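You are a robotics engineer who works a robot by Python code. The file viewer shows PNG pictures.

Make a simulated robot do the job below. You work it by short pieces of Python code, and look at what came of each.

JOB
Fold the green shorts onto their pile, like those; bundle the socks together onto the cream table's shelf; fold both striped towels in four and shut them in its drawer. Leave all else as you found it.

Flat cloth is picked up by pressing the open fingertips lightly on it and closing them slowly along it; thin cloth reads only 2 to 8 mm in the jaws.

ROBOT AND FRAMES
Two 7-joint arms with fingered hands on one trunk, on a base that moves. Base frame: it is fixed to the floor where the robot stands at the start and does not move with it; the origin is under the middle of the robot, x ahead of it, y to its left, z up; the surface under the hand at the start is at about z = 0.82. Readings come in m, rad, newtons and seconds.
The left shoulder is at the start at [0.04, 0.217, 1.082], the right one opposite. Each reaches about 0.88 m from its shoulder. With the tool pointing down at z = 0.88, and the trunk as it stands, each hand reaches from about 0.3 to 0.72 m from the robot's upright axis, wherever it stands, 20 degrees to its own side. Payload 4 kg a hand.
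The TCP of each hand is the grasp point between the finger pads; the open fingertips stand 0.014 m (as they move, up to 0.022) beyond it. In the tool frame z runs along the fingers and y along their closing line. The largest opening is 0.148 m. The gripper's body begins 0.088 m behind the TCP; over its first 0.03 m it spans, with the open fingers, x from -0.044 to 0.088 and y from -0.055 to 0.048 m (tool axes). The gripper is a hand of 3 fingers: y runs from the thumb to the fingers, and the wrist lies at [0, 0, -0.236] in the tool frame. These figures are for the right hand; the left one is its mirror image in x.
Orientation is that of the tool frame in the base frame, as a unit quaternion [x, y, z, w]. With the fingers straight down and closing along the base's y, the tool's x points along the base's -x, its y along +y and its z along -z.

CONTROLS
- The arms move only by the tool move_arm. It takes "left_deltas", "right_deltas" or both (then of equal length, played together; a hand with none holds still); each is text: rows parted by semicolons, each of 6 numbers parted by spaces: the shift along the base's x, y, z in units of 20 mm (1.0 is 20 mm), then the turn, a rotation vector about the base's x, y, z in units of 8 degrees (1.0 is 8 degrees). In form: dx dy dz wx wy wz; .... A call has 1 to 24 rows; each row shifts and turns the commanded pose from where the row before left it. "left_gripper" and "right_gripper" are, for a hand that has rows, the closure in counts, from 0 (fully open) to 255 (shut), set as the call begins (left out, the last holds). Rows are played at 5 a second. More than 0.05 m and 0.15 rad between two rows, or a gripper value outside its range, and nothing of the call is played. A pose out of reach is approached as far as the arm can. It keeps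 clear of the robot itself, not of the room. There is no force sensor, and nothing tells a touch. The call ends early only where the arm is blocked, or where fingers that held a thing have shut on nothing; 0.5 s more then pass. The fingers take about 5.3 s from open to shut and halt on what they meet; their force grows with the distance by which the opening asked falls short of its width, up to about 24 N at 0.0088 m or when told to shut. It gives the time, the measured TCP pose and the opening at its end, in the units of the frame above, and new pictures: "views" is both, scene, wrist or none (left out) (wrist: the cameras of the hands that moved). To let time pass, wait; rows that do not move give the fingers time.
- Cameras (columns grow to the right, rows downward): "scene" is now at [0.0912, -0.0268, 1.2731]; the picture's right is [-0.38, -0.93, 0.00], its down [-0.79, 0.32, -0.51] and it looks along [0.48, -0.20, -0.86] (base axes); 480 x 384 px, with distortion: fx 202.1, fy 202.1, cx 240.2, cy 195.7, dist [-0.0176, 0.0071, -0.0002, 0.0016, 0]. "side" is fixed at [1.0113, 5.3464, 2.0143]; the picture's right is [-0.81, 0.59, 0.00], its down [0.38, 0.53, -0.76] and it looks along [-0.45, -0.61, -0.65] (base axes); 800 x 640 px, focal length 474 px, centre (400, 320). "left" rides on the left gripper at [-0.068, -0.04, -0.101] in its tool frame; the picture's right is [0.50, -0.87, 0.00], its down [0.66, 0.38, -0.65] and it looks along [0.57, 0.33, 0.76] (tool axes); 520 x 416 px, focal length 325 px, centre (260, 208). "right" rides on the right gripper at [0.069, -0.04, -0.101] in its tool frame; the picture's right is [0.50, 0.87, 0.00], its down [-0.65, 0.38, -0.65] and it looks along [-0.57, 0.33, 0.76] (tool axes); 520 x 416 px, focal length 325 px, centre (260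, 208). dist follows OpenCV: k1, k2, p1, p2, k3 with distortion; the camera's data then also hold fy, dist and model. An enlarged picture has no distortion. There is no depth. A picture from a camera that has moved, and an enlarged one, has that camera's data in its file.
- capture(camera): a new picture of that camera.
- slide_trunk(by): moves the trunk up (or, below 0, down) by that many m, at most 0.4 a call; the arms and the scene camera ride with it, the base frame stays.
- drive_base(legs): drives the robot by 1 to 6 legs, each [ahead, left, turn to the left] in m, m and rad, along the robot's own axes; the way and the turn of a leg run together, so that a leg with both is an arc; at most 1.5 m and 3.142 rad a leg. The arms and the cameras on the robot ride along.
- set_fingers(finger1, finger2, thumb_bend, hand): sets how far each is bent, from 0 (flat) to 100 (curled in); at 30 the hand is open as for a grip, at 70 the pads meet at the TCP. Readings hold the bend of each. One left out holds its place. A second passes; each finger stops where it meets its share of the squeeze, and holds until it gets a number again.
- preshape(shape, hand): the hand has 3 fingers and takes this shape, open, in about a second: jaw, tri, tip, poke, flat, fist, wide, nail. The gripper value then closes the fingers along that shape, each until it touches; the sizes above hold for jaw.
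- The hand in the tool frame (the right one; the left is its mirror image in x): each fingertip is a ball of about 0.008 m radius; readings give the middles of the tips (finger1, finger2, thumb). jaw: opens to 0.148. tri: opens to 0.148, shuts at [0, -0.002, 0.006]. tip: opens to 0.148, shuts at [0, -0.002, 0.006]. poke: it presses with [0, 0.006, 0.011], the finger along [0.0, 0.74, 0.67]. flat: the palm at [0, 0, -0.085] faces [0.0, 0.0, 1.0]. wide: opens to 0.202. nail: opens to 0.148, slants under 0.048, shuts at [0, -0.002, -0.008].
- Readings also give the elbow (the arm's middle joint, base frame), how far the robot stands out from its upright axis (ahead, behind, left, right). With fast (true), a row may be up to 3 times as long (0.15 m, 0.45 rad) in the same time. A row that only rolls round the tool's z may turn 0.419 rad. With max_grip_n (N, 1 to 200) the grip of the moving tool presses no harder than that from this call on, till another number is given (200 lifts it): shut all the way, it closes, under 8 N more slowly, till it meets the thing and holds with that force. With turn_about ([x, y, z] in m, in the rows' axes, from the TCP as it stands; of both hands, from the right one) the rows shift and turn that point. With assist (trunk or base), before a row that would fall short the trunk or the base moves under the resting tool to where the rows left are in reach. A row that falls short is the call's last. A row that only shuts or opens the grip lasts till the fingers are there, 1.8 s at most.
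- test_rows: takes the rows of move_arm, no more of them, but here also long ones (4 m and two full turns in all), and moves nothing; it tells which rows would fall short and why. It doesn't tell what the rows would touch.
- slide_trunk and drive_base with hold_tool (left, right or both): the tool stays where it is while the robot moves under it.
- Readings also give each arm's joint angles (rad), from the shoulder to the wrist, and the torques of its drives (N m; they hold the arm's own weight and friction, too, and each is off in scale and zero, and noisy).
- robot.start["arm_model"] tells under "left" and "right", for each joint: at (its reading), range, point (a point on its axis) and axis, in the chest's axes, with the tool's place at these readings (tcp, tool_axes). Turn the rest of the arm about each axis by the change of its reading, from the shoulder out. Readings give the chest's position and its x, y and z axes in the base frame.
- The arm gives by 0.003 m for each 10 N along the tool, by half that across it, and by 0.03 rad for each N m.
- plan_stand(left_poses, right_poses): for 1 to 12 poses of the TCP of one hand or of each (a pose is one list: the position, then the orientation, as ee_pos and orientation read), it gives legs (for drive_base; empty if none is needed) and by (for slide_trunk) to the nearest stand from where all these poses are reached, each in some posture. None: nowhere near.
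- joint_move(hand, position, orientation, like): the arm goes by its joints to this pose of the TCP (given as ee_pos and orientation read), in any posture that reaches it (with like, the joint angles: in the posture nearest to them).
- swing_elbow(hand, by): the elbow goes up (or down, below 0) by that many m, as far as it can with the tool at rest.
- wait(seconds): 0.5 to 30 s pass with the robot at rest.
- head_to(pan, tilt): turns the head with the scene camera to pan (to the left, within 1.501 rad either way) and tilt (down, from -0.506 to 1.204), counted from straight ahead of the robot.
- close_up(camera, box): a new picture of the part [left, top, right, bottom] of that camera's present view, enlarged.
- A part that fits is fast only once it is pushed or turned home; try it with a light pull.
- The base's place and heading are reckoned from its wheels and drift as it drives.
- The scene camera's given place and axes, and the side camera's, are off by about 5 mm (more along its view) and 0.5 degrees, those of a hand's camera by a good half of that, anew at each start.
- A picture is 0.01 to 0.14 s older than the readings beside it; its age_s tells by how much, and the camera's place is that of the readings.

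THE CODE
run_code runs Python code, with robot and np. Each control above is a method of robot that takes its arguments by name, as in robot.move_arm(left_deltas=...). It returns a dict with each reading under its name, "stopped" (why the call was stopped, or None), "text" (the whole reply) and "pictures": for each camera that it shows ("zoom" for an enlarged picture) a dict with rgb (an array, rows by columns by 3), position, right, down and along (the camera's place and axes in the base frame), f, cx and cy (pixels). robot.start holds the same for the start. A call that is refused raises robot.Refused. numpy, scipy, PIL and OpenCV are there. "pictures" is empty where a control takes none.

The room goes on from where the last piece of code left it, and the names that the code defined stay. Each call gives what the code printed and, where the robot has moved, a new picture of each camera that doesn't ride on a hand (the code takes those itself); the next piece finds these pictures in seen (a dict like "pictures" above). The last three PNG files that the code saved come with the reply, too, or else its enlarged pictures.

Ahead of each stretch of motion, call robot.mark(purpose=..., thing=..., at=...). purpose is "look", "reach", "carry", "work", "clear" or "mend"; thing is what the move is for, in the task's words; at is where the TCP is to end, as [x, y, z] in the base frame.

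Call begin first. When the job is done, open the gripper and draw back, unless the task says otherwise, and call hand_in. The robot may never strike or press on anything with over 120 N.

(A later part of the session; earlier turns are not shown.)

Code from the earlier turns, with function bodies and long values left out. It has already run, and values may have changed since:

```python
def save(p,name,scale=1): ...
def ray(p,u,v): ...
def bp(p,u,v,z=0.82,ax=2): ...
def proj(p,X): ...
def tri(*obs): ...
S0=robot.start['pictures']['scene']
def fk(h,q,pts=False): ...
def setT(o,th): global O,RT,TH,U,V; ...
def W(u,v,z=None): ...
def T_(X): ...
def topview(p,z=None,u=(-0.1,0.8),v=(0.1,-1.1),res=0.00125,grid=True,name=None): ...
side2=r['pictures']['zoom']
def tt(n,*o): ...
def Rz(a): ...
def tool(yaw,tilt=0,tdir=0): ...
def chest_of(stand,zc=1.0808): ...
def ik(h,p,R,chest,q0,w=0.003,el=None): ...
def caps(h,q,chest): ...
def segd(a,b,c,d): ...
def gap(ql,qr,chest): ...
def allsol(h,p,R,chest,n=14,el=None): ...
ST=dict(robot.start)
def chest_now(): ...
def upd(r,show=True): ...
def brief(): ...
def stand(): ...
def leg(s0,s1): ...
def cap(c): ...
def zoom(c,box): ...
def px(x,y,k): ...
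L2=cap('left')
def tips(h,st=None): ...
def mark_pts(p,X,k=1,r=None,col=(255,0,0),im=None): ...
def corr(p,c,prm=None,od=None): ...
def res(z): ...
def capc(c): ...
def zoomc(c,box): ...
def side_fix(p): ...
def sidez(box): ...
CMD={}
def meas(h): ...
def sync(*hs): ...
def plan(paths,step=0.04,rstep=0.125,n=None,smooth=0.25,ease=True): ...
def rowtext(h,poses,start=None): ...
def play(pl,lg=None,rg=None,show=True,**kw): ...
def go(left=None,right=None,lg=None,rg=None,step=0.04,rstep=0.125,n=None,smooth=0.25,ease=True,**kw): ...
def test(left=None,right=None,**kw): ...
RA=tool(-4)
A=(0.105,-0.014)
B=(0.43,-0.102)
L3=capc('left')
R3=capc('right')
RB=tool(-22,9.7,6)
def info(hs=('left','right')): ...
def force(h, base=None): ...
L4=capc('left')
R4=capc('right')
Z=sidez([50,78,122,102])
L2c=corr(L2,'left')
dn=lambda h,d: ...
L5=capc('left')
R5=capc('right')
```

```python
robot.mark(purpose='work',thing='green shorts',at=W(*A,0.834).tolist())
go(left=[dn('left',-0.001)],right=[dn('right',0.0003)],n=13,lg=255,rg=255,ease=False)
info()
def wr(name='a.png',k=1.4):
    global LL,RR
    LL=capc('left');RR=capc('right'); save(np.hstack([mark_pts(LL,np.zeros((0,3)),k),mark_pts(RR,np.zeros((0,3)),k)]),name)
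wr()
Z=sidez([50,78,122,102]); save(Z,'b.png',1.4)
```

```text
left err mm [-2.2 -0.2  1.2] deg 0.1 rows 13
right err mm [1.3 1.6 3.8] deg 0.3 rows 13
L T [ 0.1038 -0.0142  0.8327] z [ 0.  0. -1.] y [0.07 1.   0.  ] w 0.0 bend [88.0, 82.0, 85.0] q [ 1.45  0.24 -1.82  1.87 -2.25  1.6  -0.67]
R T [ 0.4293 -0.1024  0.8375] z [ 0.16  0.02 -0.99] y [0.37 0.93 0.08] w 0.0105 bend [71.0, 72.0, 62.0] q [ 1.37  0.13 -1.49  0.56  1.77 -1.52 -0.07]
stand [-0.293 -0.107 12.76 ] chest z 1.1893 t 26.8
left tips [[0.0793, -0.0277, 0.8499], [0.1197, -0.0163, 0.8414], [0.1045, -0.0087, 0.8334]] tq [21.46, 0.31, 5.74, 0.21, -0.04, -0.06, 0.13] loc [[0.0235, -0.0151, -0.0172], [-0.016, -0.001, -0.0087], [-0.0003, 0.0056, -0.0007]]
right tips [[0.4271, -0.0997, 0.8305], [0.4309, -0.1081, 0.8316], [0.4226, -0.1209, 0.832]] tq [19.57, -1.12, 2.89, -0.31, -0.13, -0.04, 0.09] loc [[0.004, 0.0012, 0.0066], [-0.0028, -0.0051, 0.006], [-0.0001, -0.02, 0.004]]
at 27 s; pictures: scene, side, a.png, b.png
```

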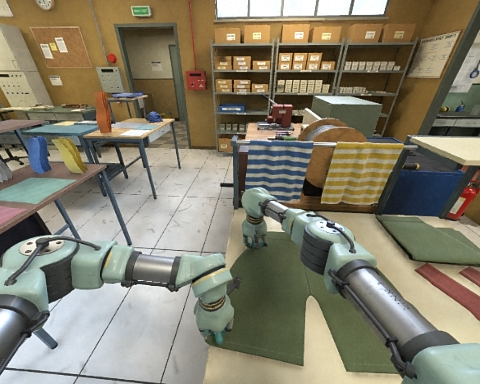

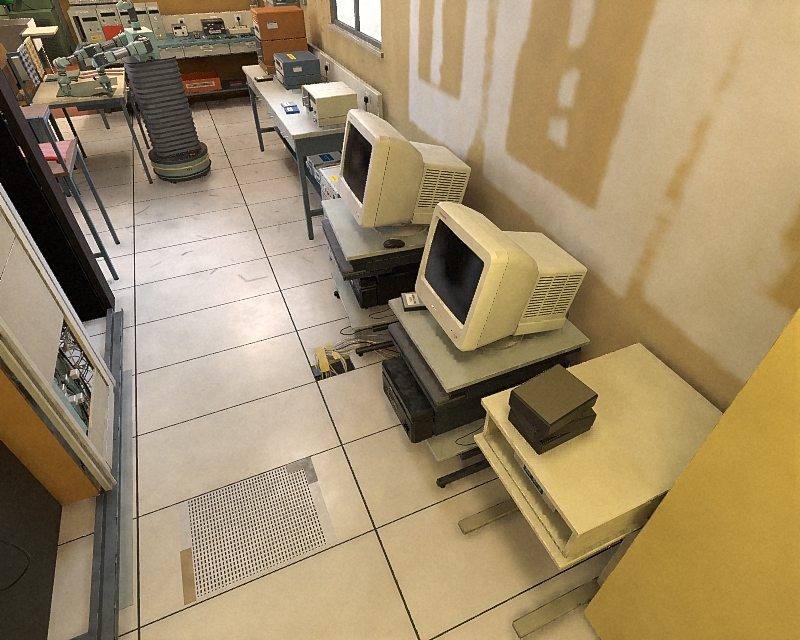

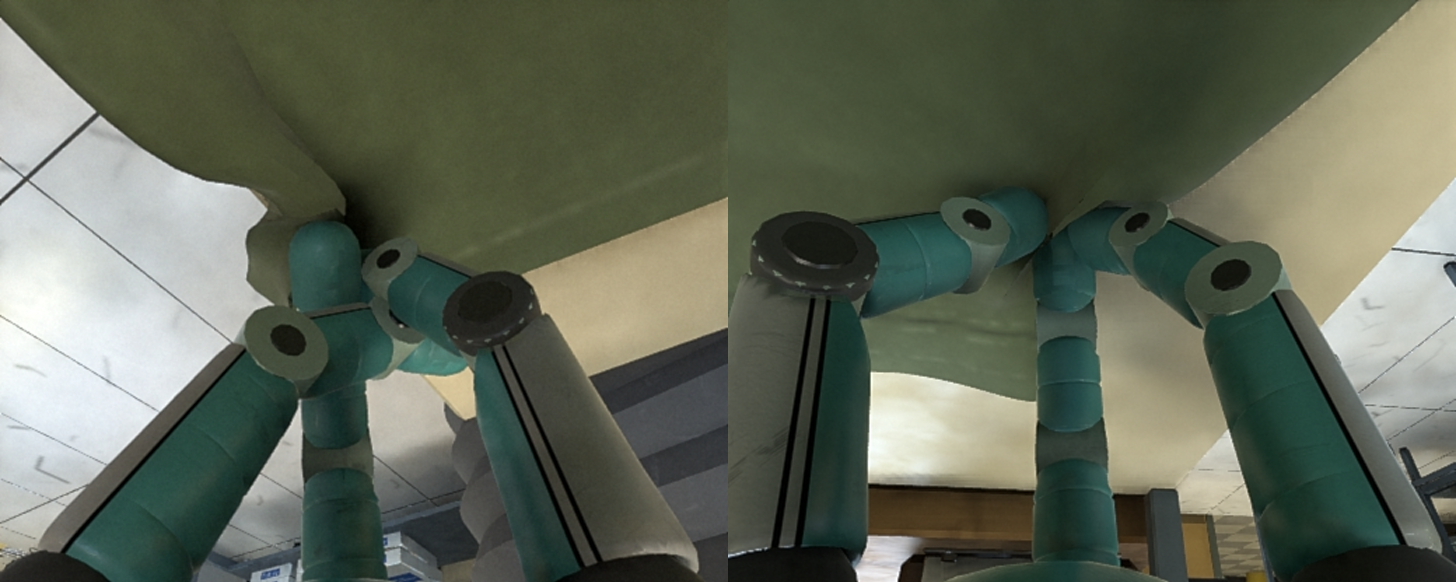

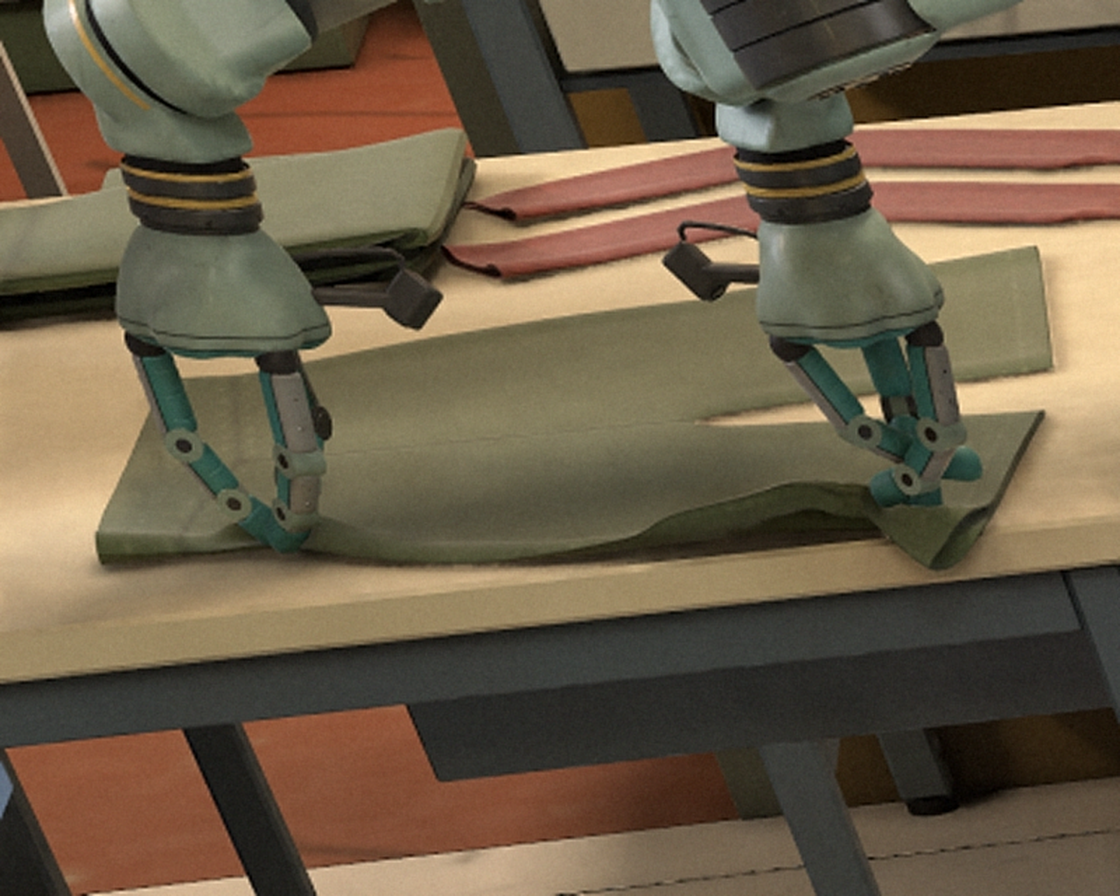

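```python
robot.mark(purpose='work',thing='green shorts',at=W(0.11,-0.025,0.89).tolist())
go(left=[(W(0.11,-0.025,0.89),None)],right=[(W(0.428,-0.115,0.89),tool(-20,12,6))],step=0.015)
info(); wr()
Z=sidez([50,70,122,102]); save(Z,'b.png',1.4)
```

```text
left err mm [-1.6 -0.4  1. ] deg 0.1 rows 5
right err mm [-1.9  0.3  2.5] deg 0.6 rows 5
L T [ 0.1084 -0.0254  0.891 ] z [ 0.  0. -1.] y [0.07 1.   0.  ] w 0.0 bend [79.0, 69.0, 70.0] q [ 1.56  0.22 -1.76  1.9  -2.16  1.67 -0.68]
R T [ 0.4261 -0.1147  0.8925] z [ 0.2   0.02 -0.98] y [0.34 0.94 0.09] w 0.0105 bend [71.0, 72.0, 62.0] q [ 1.45  0.27 -1.52  0.85  1.82 -1.61  0.08]
stand [-0.293 -0.107 12.76 ] chest z 1.1899 t 29.5
left tips [[0.0979, -0.0287, 0.8937], [0.1013, -0.0165, 0.8858], [0.1078, -0.034, 0.885]] tq [21.12, 1.62, 5.67, -0.07, -0.04, -0.12, 0.07] loc [[0.0102, -0.004, -0.0027], [0.0077, 0.0084, 0.0052], [0.0, -0.0086, 0.006]]
right tips [[0.4242, -0.112, 0.8854], [0.4282, -0.1203, 0.8867], [0.4203, -0.1334, 0.8868]] tq [23.75, -0.75, 5.32, -0.16, -0.2, -0.16, 0.1] loc [[0.004, 0.0012, 0.0066], [-0.0028, -0.0051, 0.006], [-0.0001, -0.02, 0.004]]
at 30 s; pictures: scene, side, a.png, b.png
```

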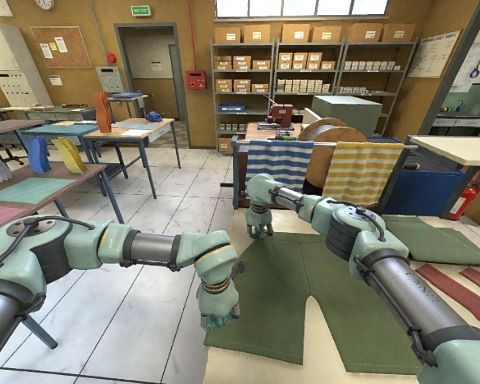

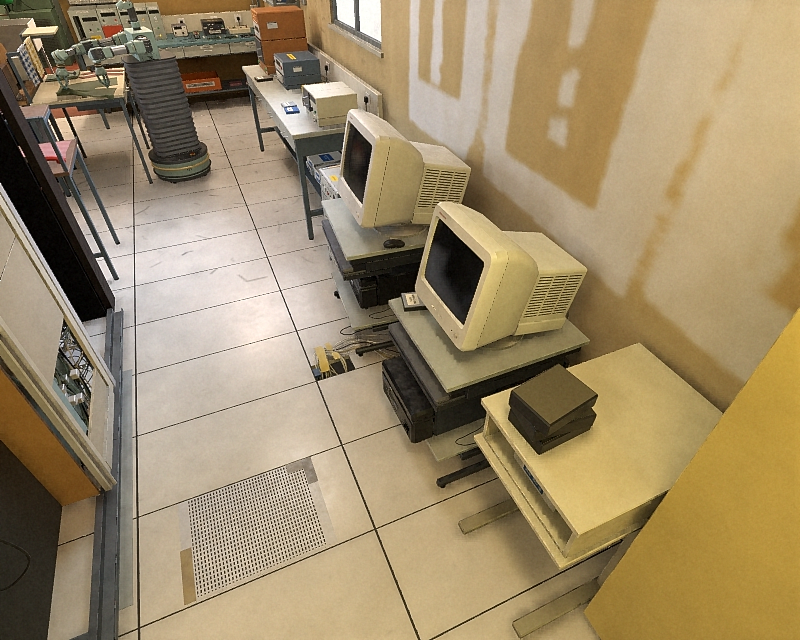

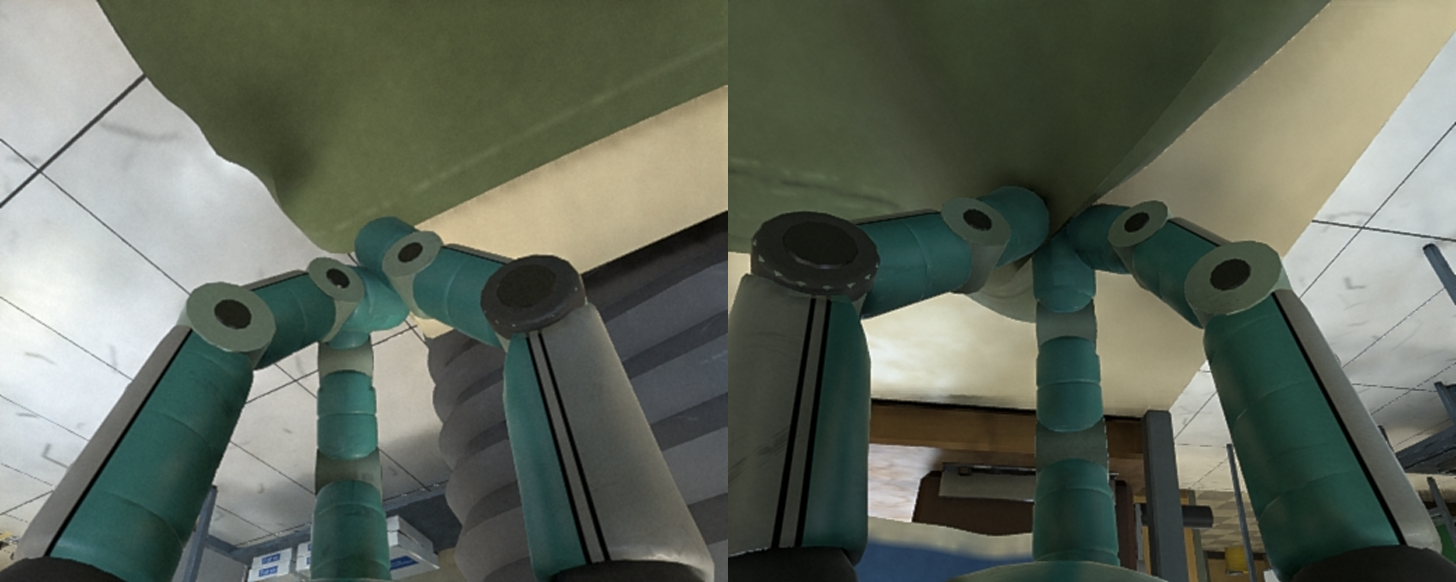

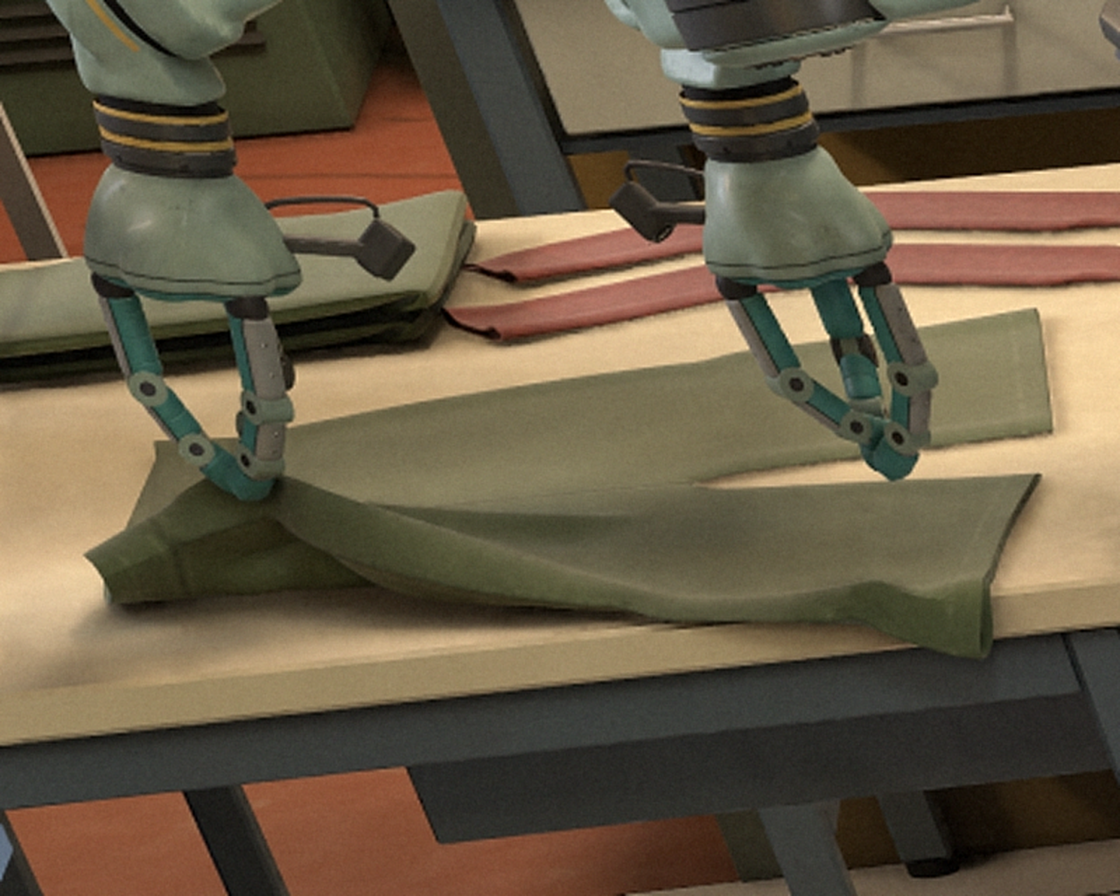

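```python
topview(LL,z=0.822,u=(-0.03,0.25),v=(0.1,-0.2),res=0.0004,name='a.png')
Zl=zoomc('scene',[170,270,320,384]); save(Zl,'b.png',2)
Zd=sidez([88,86,112,105]); save(Zd,'c.png')
```

```text
at 30 s; pictures: a.png, b.png, c.png
```

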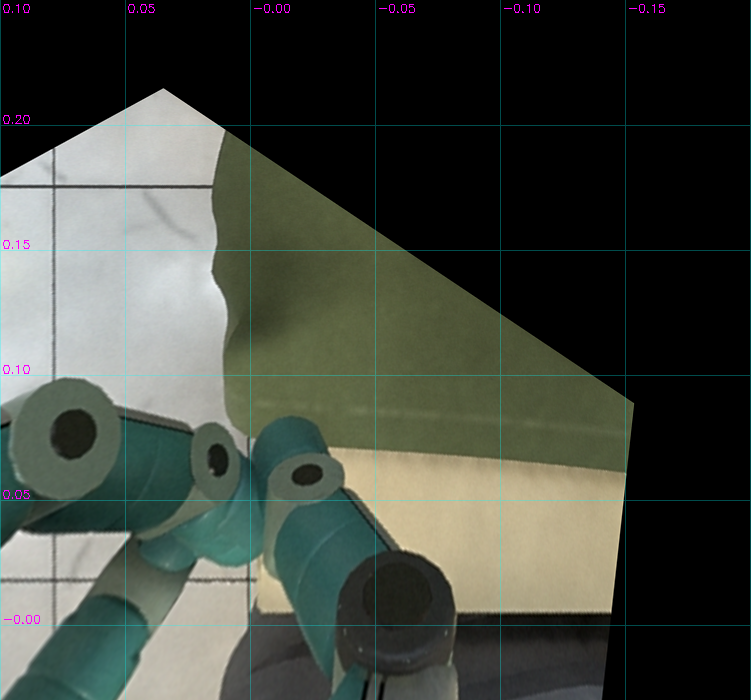

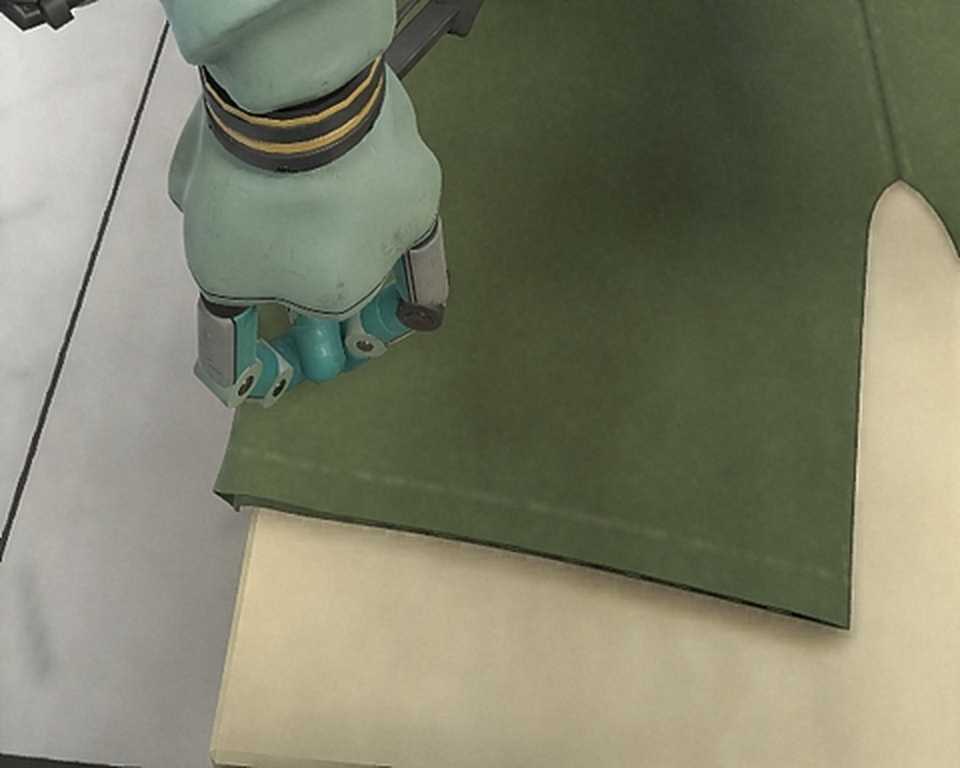

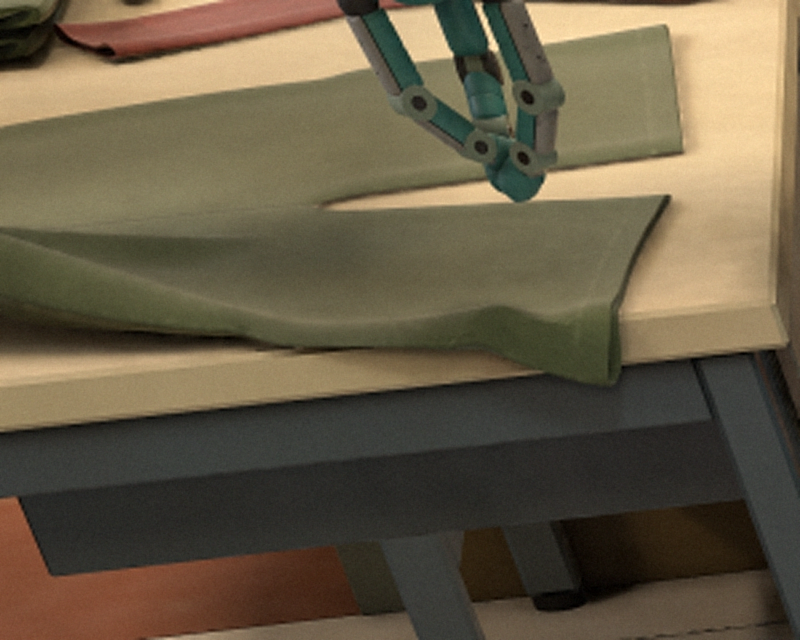

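```python
A=(0.124,-0.024); RA=tool(-3)
robot.mark(purpose='mend',thing='green shorts',at=W(*A,0.834).tolist())
go(left=[(W(*A,0.85),RA)],lg=145,n=12,ease=False)
go(left=[(W(*A,0.8318),RA)],n=3)
info(['left']); wr()
```

```text
left err mm [-1.4 -0.2  1.3] deg 0.4 rows 12
L T [ 0.1226 -0.0242  0.8513] z [-0. -0. -1.] y [ 0.06  1.   -0.  ] w 0.0649 bend [53.0, 53.0, 52.0] q [ 1.49  0.21 -1.78  1.81 -2.2   1.63 -0.71]
R T [ 0.4261 -0.1146  0.8928] z [ 0.2   0.03 -0.98] y [0.34 0.94 0.09] w 0.0105 bend [71.0, 72.0, 62.0] q [ 1.46  0.27 -1.52  0.86  1.83 -1.62  0.09]
stand [-0.293 -0.107 12.76 ] chest z 1.1854 t 33.6
left err mm [-0.7  0.3  4.7] deg 0.3 rows 3
L T [ 0.1233 -0.0237  0.8365] z [-0. -0. -1.] y [ 0.06  1.   -0.  ] w 0.0649 bend [53.0, 53.0, 52.0] q [ 1.46  0.21 -1.8   1.79 -2.22  1.61 -0.71]
R T [ 0.426  -0.1147  0.8928] z [ 0.2   0.03 -0.98] y [0.34 0.94 0.09] w 0.0105 bend [71.0, 72.0, 62.0] q [ 1.46  0.27 -1.52  0.86  1.83 -1.62  0.09]
stand [-0.293 -0.107 12.76 ] chest z 1.1855 t 34.5
left tips [[0.1585, -0.0057, 0.8303], [0.0894, -0.002, 0.8313], [0.1211, -0.0638, 0.8306]] tq [19.25, 1.36, 4.42, -0.17, -0.33, -0.28, 0.17] loc [[-0.0341, 0.02, 0.0061], [0.0351, 0.0198, 0.0053], [-0.0001, -0.0401, 0.0059]]
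at 35 s; pictures: scene, side, a.png
```

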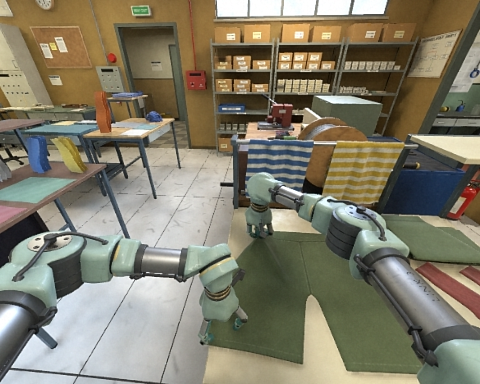

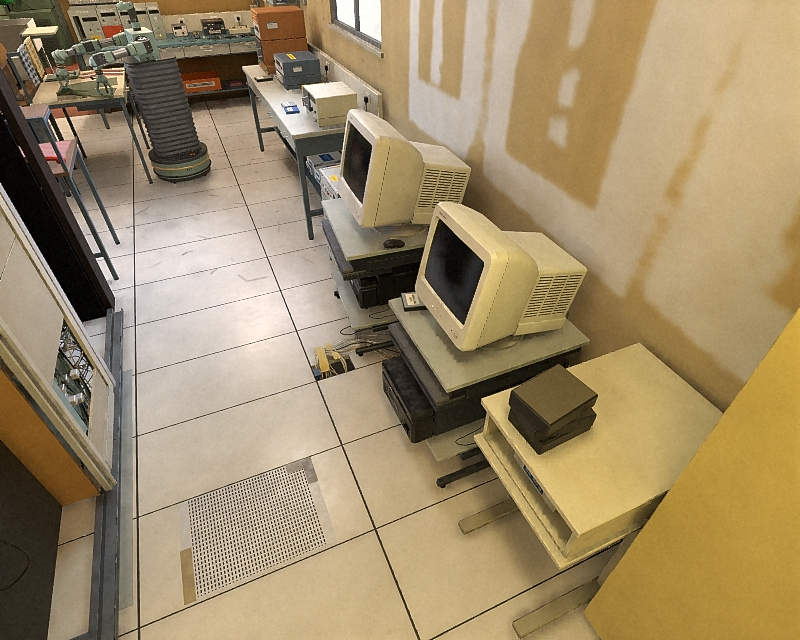

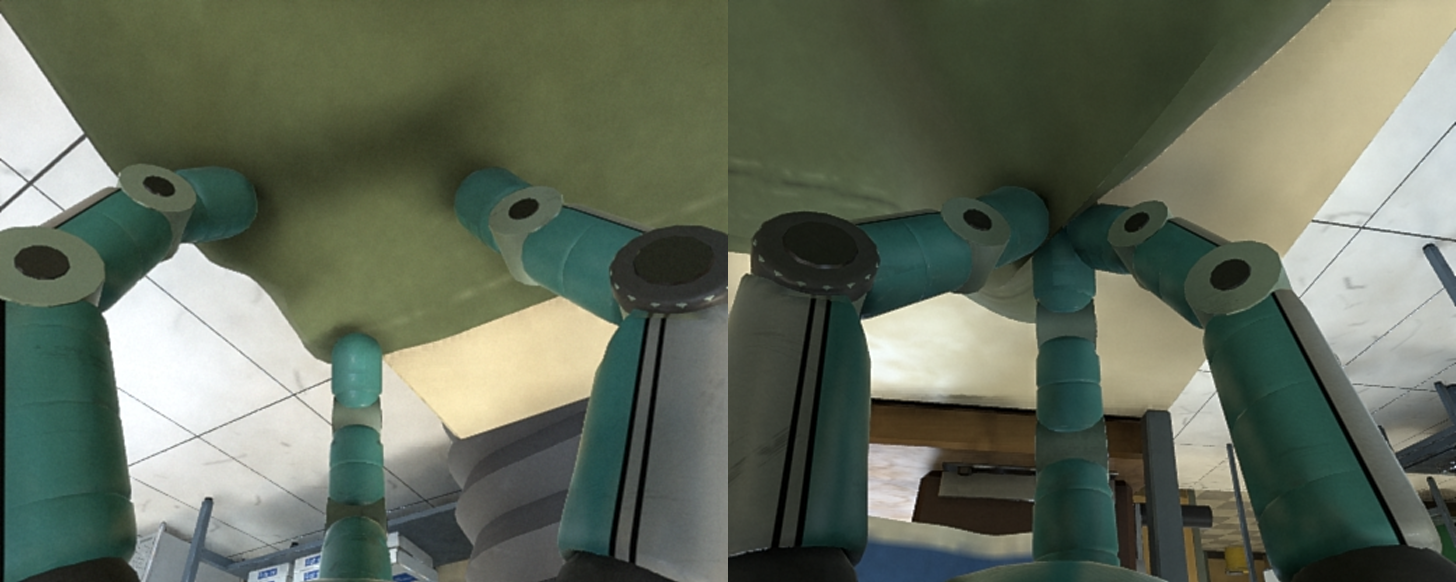

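```python
robot.mark(purpose='mend',thing='green shorts',at=W(0.122,-0.05,0.835).tolist())
go(left=[(W(0.122,-0.05,0.8322),RA)],lg=255,n=12,ease=False,max_grip_n=16)
info(['left']); wr()
Z=sidez([70,74,122,108]); save(Z,'b.png',1.2)
```

```text
left err mm [0.6 0.4 4.5] deg 0.4 rows 12
L T [ 0.1226 -0.0496  0.8367] z [ 0.01  0.   -1.  ] y [0.05 1.   0.  ] w 0.0061 bend [67.0, 68.0, 70.0] q [ 1.46  0.14 -1.8   1.77 -2.22  1.62 -0.67]
R T [ 0.4258 -0.1145  0.8929] z [ 0.2   0.03 -0.98] y [0.34 0.94 0.09] w 0.0105 bend [71.0, 72.0, 62.0] q [ 1.46  0.27 -1.52  0.86  1.83 -1.62  0.09]
stand [-0.293 -0.107 12.76 ] chest z 1.1855 t 38.1
left tips [[0.1348, -0.0431, 0.8315], [0.113, -0.0411, 0.8316], [0.1225, -0.0565, 0.8305]] tq [17.19, 0.73, 4.13, -0.11, 0.35, -0.14, 0.05] loc [[-0.0118, 0.0071, 0.0053], [0.0101, 0.008, 0.005], [-0.0002, -0.0069, 0.0062]]
at 38 s; pictures: scene, side, a.png, b.png
```

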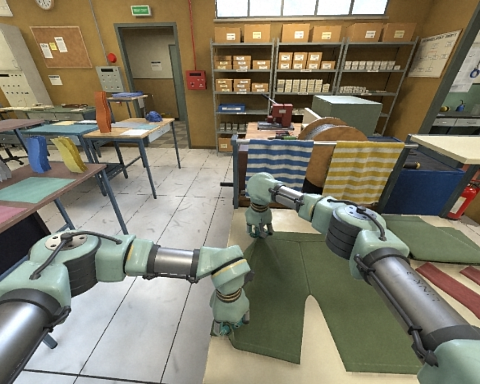

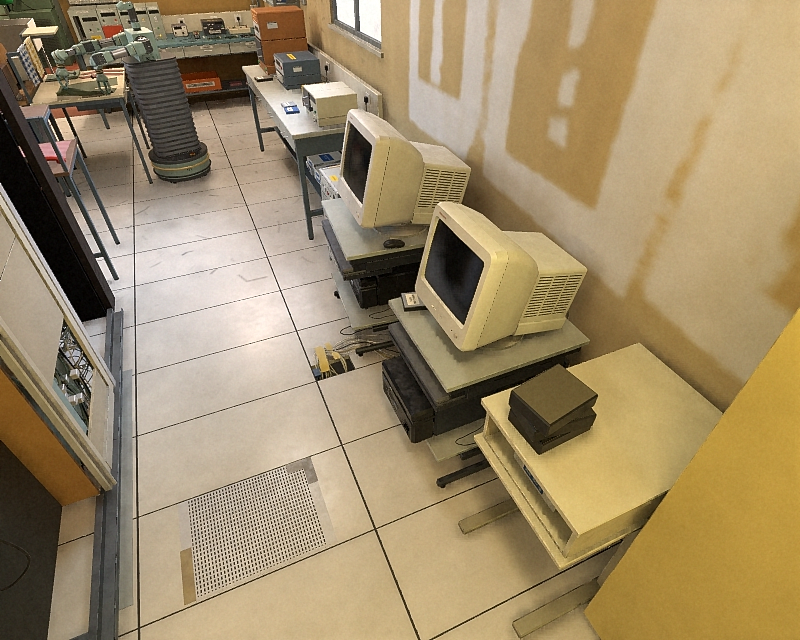

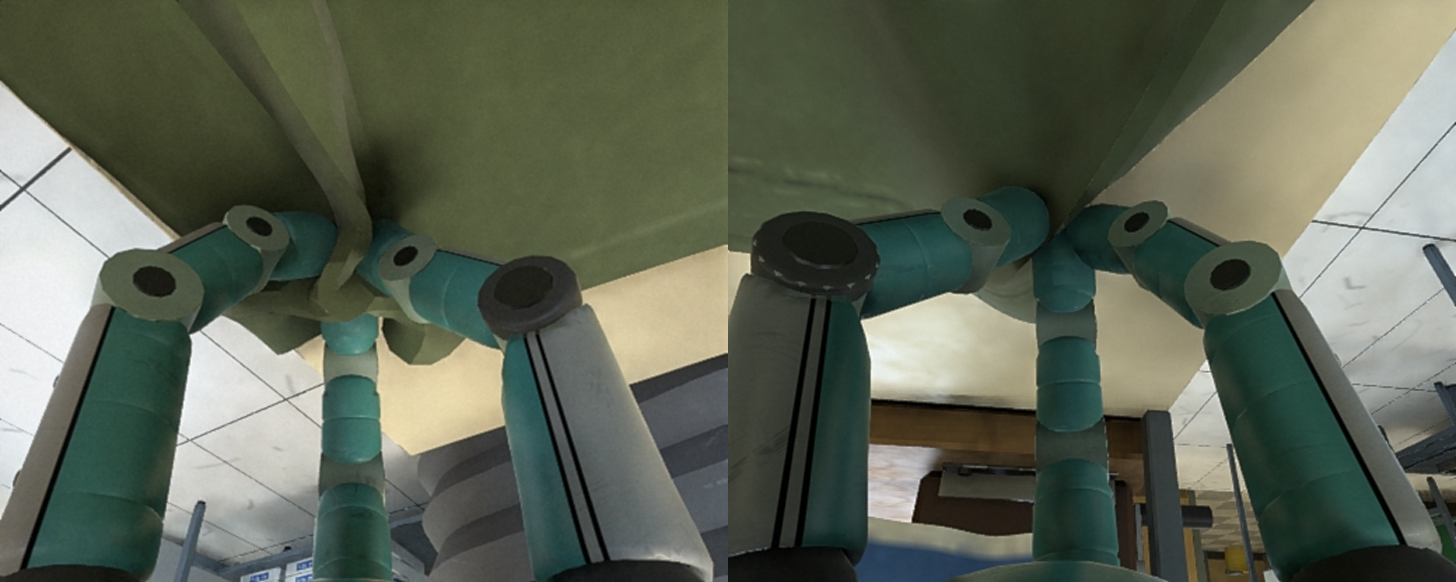

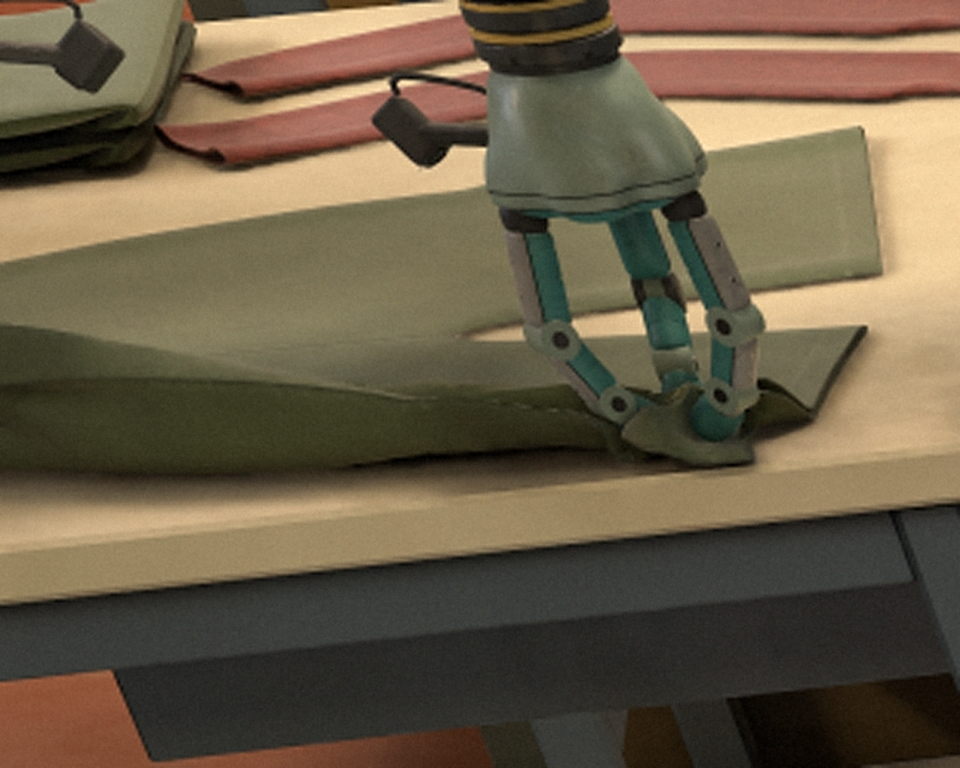

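```python
S0c=side_fix(corr(S0,'scene')); s2c=side_fix(corr(side2,'side'))
tt('panel BL',(S0c,138,252),(s2c,369,443))
def bpT(p,x,y,val,ax):
    o,d=ray(p,x,y); ot=T_(o); dt=RT.T@d; return ot+dt*(val-ot[ax])/dt[ax]
for v in (-0.35,-0.45,-0.55): print('handle near end',bpT(s2c,391,307,v,1),'far end',bpT(s2c,391,274,v-0.12,1),'root',bpT(s2c,352,306,v,1))
print('bellows',bpT(s2c,421,275,-0.52,1))
S4=capc('scene'); topview(S4,z=0.822,u=(-0.05,0.7),v=(0.05,-0.8),res=0.001,name='a.png')
Z=sidez([30,50,130,130]); topview(Z,z=0.822,u=(-0.05,0.7),v=(0.05,-0.8),res=0.001,name='b.png');
```

```text
panel BL [ 0.0203 -0.1955  0.6855] [0.0027, 0.0027]
handle near end [-0.0256 -0.35    0.7581] far end [-0.0253 -0.47    0.758 ] root [ 0.0062 -0.35    0.7623]
handle near end [-0.0173 -0.45    0.7346] far end [-0.0172 -0.57    0.735 ] root [ 0.015  -0.45    0.7389]
handle near end [-0.0091 -0.55    0.711 ] far end [-0.0092 -0.67    0.7119] root [ 0.0238 -0.55    0.7154]
bellows [-0.0465 -0.52    0.743 ]
at 38 s; pictures: a.png, b.png
```

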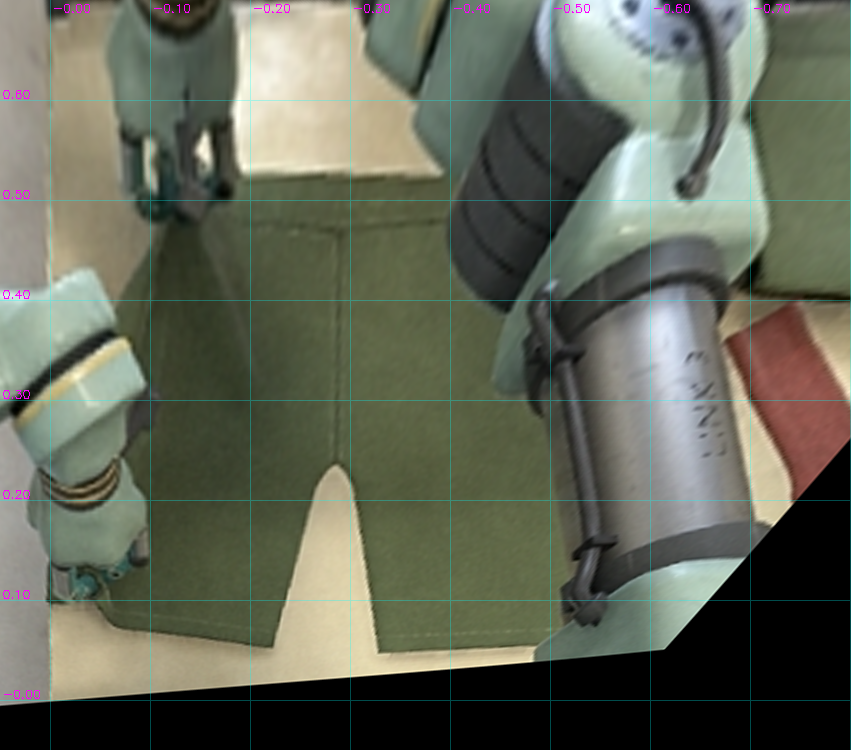

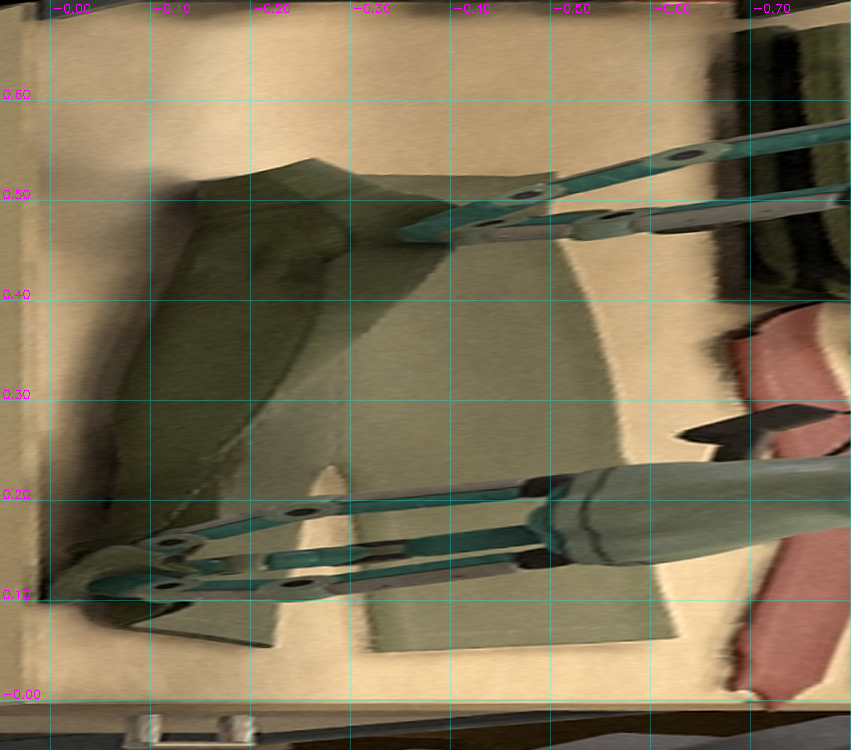

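```python
robot.mark(purpose='work',thing='green shorts',at=W(0.112,-0.10,0.94).tolist())
go(left=[(W(0.12,-0.06,0.88),None),(W(0.112,-0.10,0.94),None)],right=[(W(0.427,-0.125,0.91),tool(-18,14,12)),(W(0.425,-0.155,0.93),tool(-14,18,22))],step=0.02)
wr()
Z=sidez([45,62,122,108]); save(Z,'b.png',1.4)
Zl=zoomc('scene',[170,220,370,384]); save(Zl,'c.png',2)
```

```text
left err mm [0.  0.1 1.2] deg 0.1 rows 8
right err mm [-2.4  0.3  2.1] deg 0.4 rows 8
L T [ 0.112  -0.0999  0.9412] z [ 0.  0. -1.] y [0.05 1.   0.  ] w 0.0061 bend [68.0, 68.0, 70.0] q [ 1.64  0.03 -1.67  1.78 -2.07  1.76 -0.64]
R T [ 0.4226 -0.1547  0.9321] z [ 0.28  0.12 -0.95] y [0.22 0.96 0.18] w 0.0105 bend [71.0, 72.0, 62.0] q [ 1.48  0.5  -1.48  1.18  1.78 -1.57  0.06]
stand [-0.293 -0.107 12.76 ] chest z 1.1854 t 40.3
at 41 s; pictures: scene, side, a.png, b.png, c.png
```

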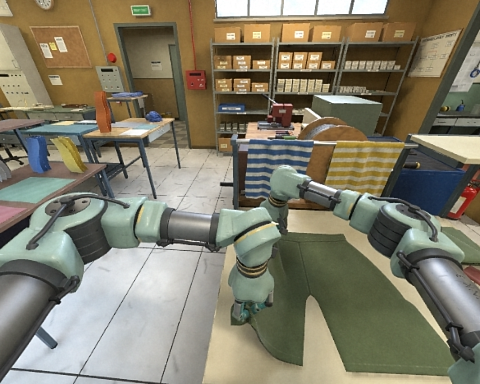

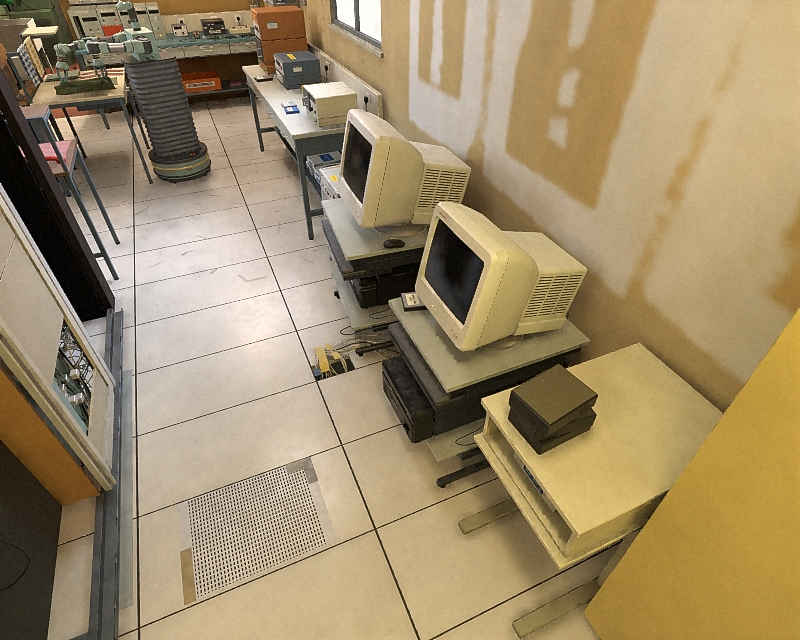

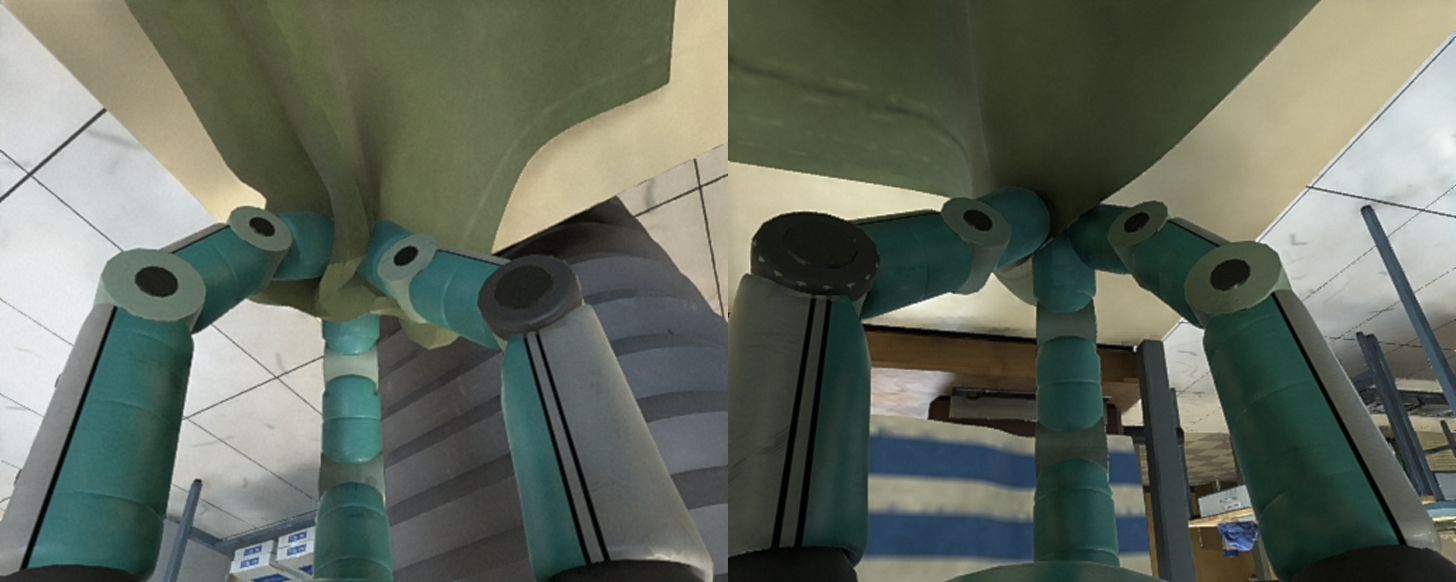

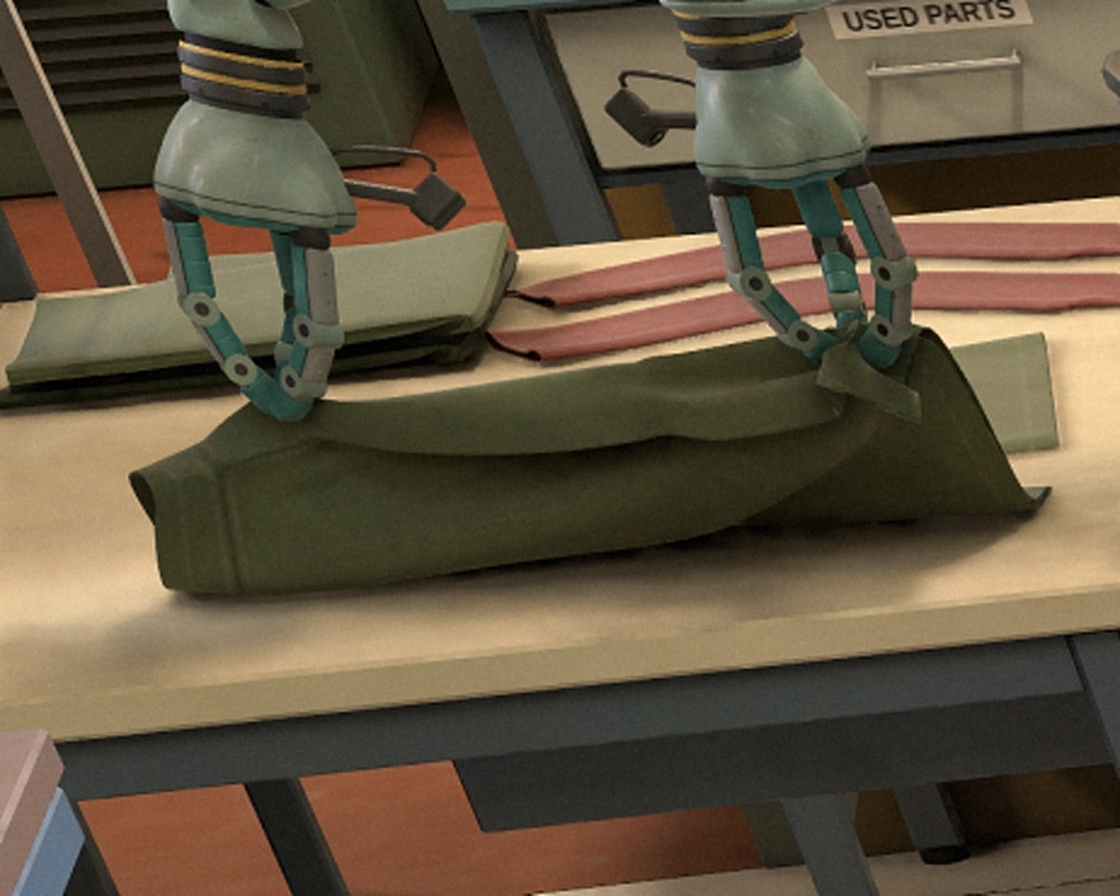

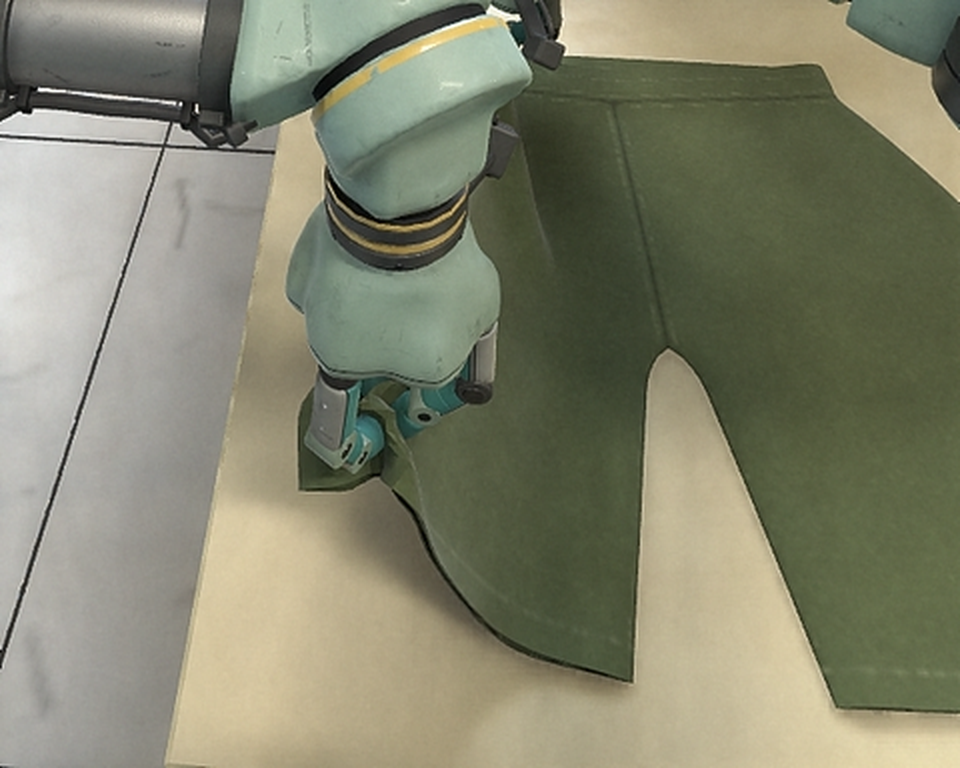

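```python
def chk(stand_,L=None,R=None,zc=None,q=None):
    ch=chest_of(stand_,ST['chest position'][2] if zc is None else zc); out={}
    for h,x in (('left',L),('right',R)):
        if x is None: continue
        s=1 if h=='left' else -1
        q0=np.array(ST[h+'_joint angles']) if q is None else q[h]
        qq,e1,e2=ik(h,x[0],x[1],ch,q0,w=1e-4,el=np.array([0.25,0.42*s,-0.05])); out[h]=qq
        print(' ',h,qq.round(2),'err',round(e1,4),round(e2,3),'elbow',T_(ch[0]+ch[1]@fk(h,qq,True)[2][3]).round(2))
    if len(out)==2: print('  gap',round(gap(out['left'],out['right'],ch),3))
    return out
La=(W(0.10,-0.285,1.0),tool(0,0,0)); Ra=(W(0.42,-0.295,0.968),tool(0,38,48))
Le=(W(0.10,-0.50,0.85),tool(3,8,90)); Re=(W(0.42,-0.455,0.85),tool(12,45,65))
chk((-0.293,-0.32,19),La,Ra); chk((-0.293,-0.55,20),La,Ra); chk((-0.293,-0.55,20),Le,Re);
```

```text
left [ 1.53 -0.03 -1.37  1.74 -2.37  2.23 -0.93] err 0.0001 0.0 elbow [ 0.03 -0.02  1.18]
  right [ 1.34  0.73 -1.28  1.48  1.57 -1.22 -0.16] err 0.0 0.0 elbow [ 0.16 -0.63  1.13]
  gap 0.095
  left [ 1.45  0.5  -1.24  1.88 -2.48  2.38 -1.46] err 0.0 0.0 elbow [-0.07 -0.08  1.16]
  right [ 1.45  0.14 -1.41  0.9   1.51 -1.14 -0.11] err 0.0001 0.0 elbow [ 0.17 -0.64  1.15]
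  gap 0.095
  left [ 1.3  -0.07 -1.6   1.65 -2.6   2.13 -0.87] err 0.0001 0.0 elbow [ 0.02 -0.27  1.09]
  right [ 1.31  0.59 -1.66  1.16  1.89 -0.59 -0.87] err 0.0 0.0 elbow [ 0.17 -0.8   1.1 ]
  gap 0.113
at 41 s; pictures: none, as the robot has not moved
```

```python
def drive(*ss,**kw):
    s=stand(); legs=[]
    for t in ss: legs.append(leg(s,t)); s=t
    r=upd(robot.drive_base(legs=legs,**kw)); sync(); return r
robot.mark(purpose='work',thing='green shorts',at=La[0].tolist())
drive((-0.296,-0.315,18.5))
go(left=[La],right=[Ra],step=0.025)
drive((-0.296,-0.55,20),hold_tool='both')
Z=sidez([45,50,122,108]); save(Z,'b.png',1.4)
```

```text
L T [ 0.1059 -0.2638  0.9413] z [ 0. -0. -1.] y [-0.05  1.   -0.  ] w 0.0058 bend [68.0, 68.0, 70.0] q [ 1.64  0.03 -1.67  1.78 -2.07  1.76 -0.64]
R T [ 0.4207 -0.287   0.9322] z [ 0.27  0.15 -0.95] y [0.12 0.98 0.18] w 0.0105 bend [71.0, 72.0, 62.0] q [ 1.48  0.5  -1.48  1.18  1.78 -1.57  0.06]
stand [-0.293 -0.311 18.375] chest z 1.1854 t 43.0
left err mm [ 0.8 -0.6  0. ] deg 0.2 rows 5
right err mm [-0.4 -0.9  0.2] deg 0.4 rows 5
L T [ 0.1008 -0.2856  1.    ] z [ 0.  0. -1.] y [0. 1. 0.] w 0.0058 bend [68.0, 68.0, 70.0] q [ 1.75 -0.01 -1.6   1.75 -1.97  1.82 -0.71]
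R T [ 0.4196 -0.2959  0.9682] z [ 0.41  0.45 -0.79] y [-0.1   0.88  0.45] w 0.0109 bend [71.0, 72.0, 62.0] q [ 1.36  0.74 -1.31  1.5   1.57 -1.21 -0.14]
stand [-0.293 -0.311 18.375] chest z 1.1854 t 44.9
L T [ 0.0969 -0.2762  1.0001] z [ 0. -0. -1.] y [ 0.  1. -0.] w 0.0058 bend [68.0, 68.0, 70.0] q [ 1.8   0.54 -1.72  1.88 -1.95  1.79 -1.15]
R T [ 0.4164 -0.2876  0.9684] z [ 0.41  0.45 -0.79] y [-0.1   0.89  0.45] w 0.0109 bend [71.0, 72.0, 62.0] q [ 1.43  0.14 -1.33  0.91  1.46 -1.2  -0.1 ]
stand [-0.297 -0.543 19.693] chest z 1.1856 t 50.7
at 51 s; pictures: scene, side, b.png
```

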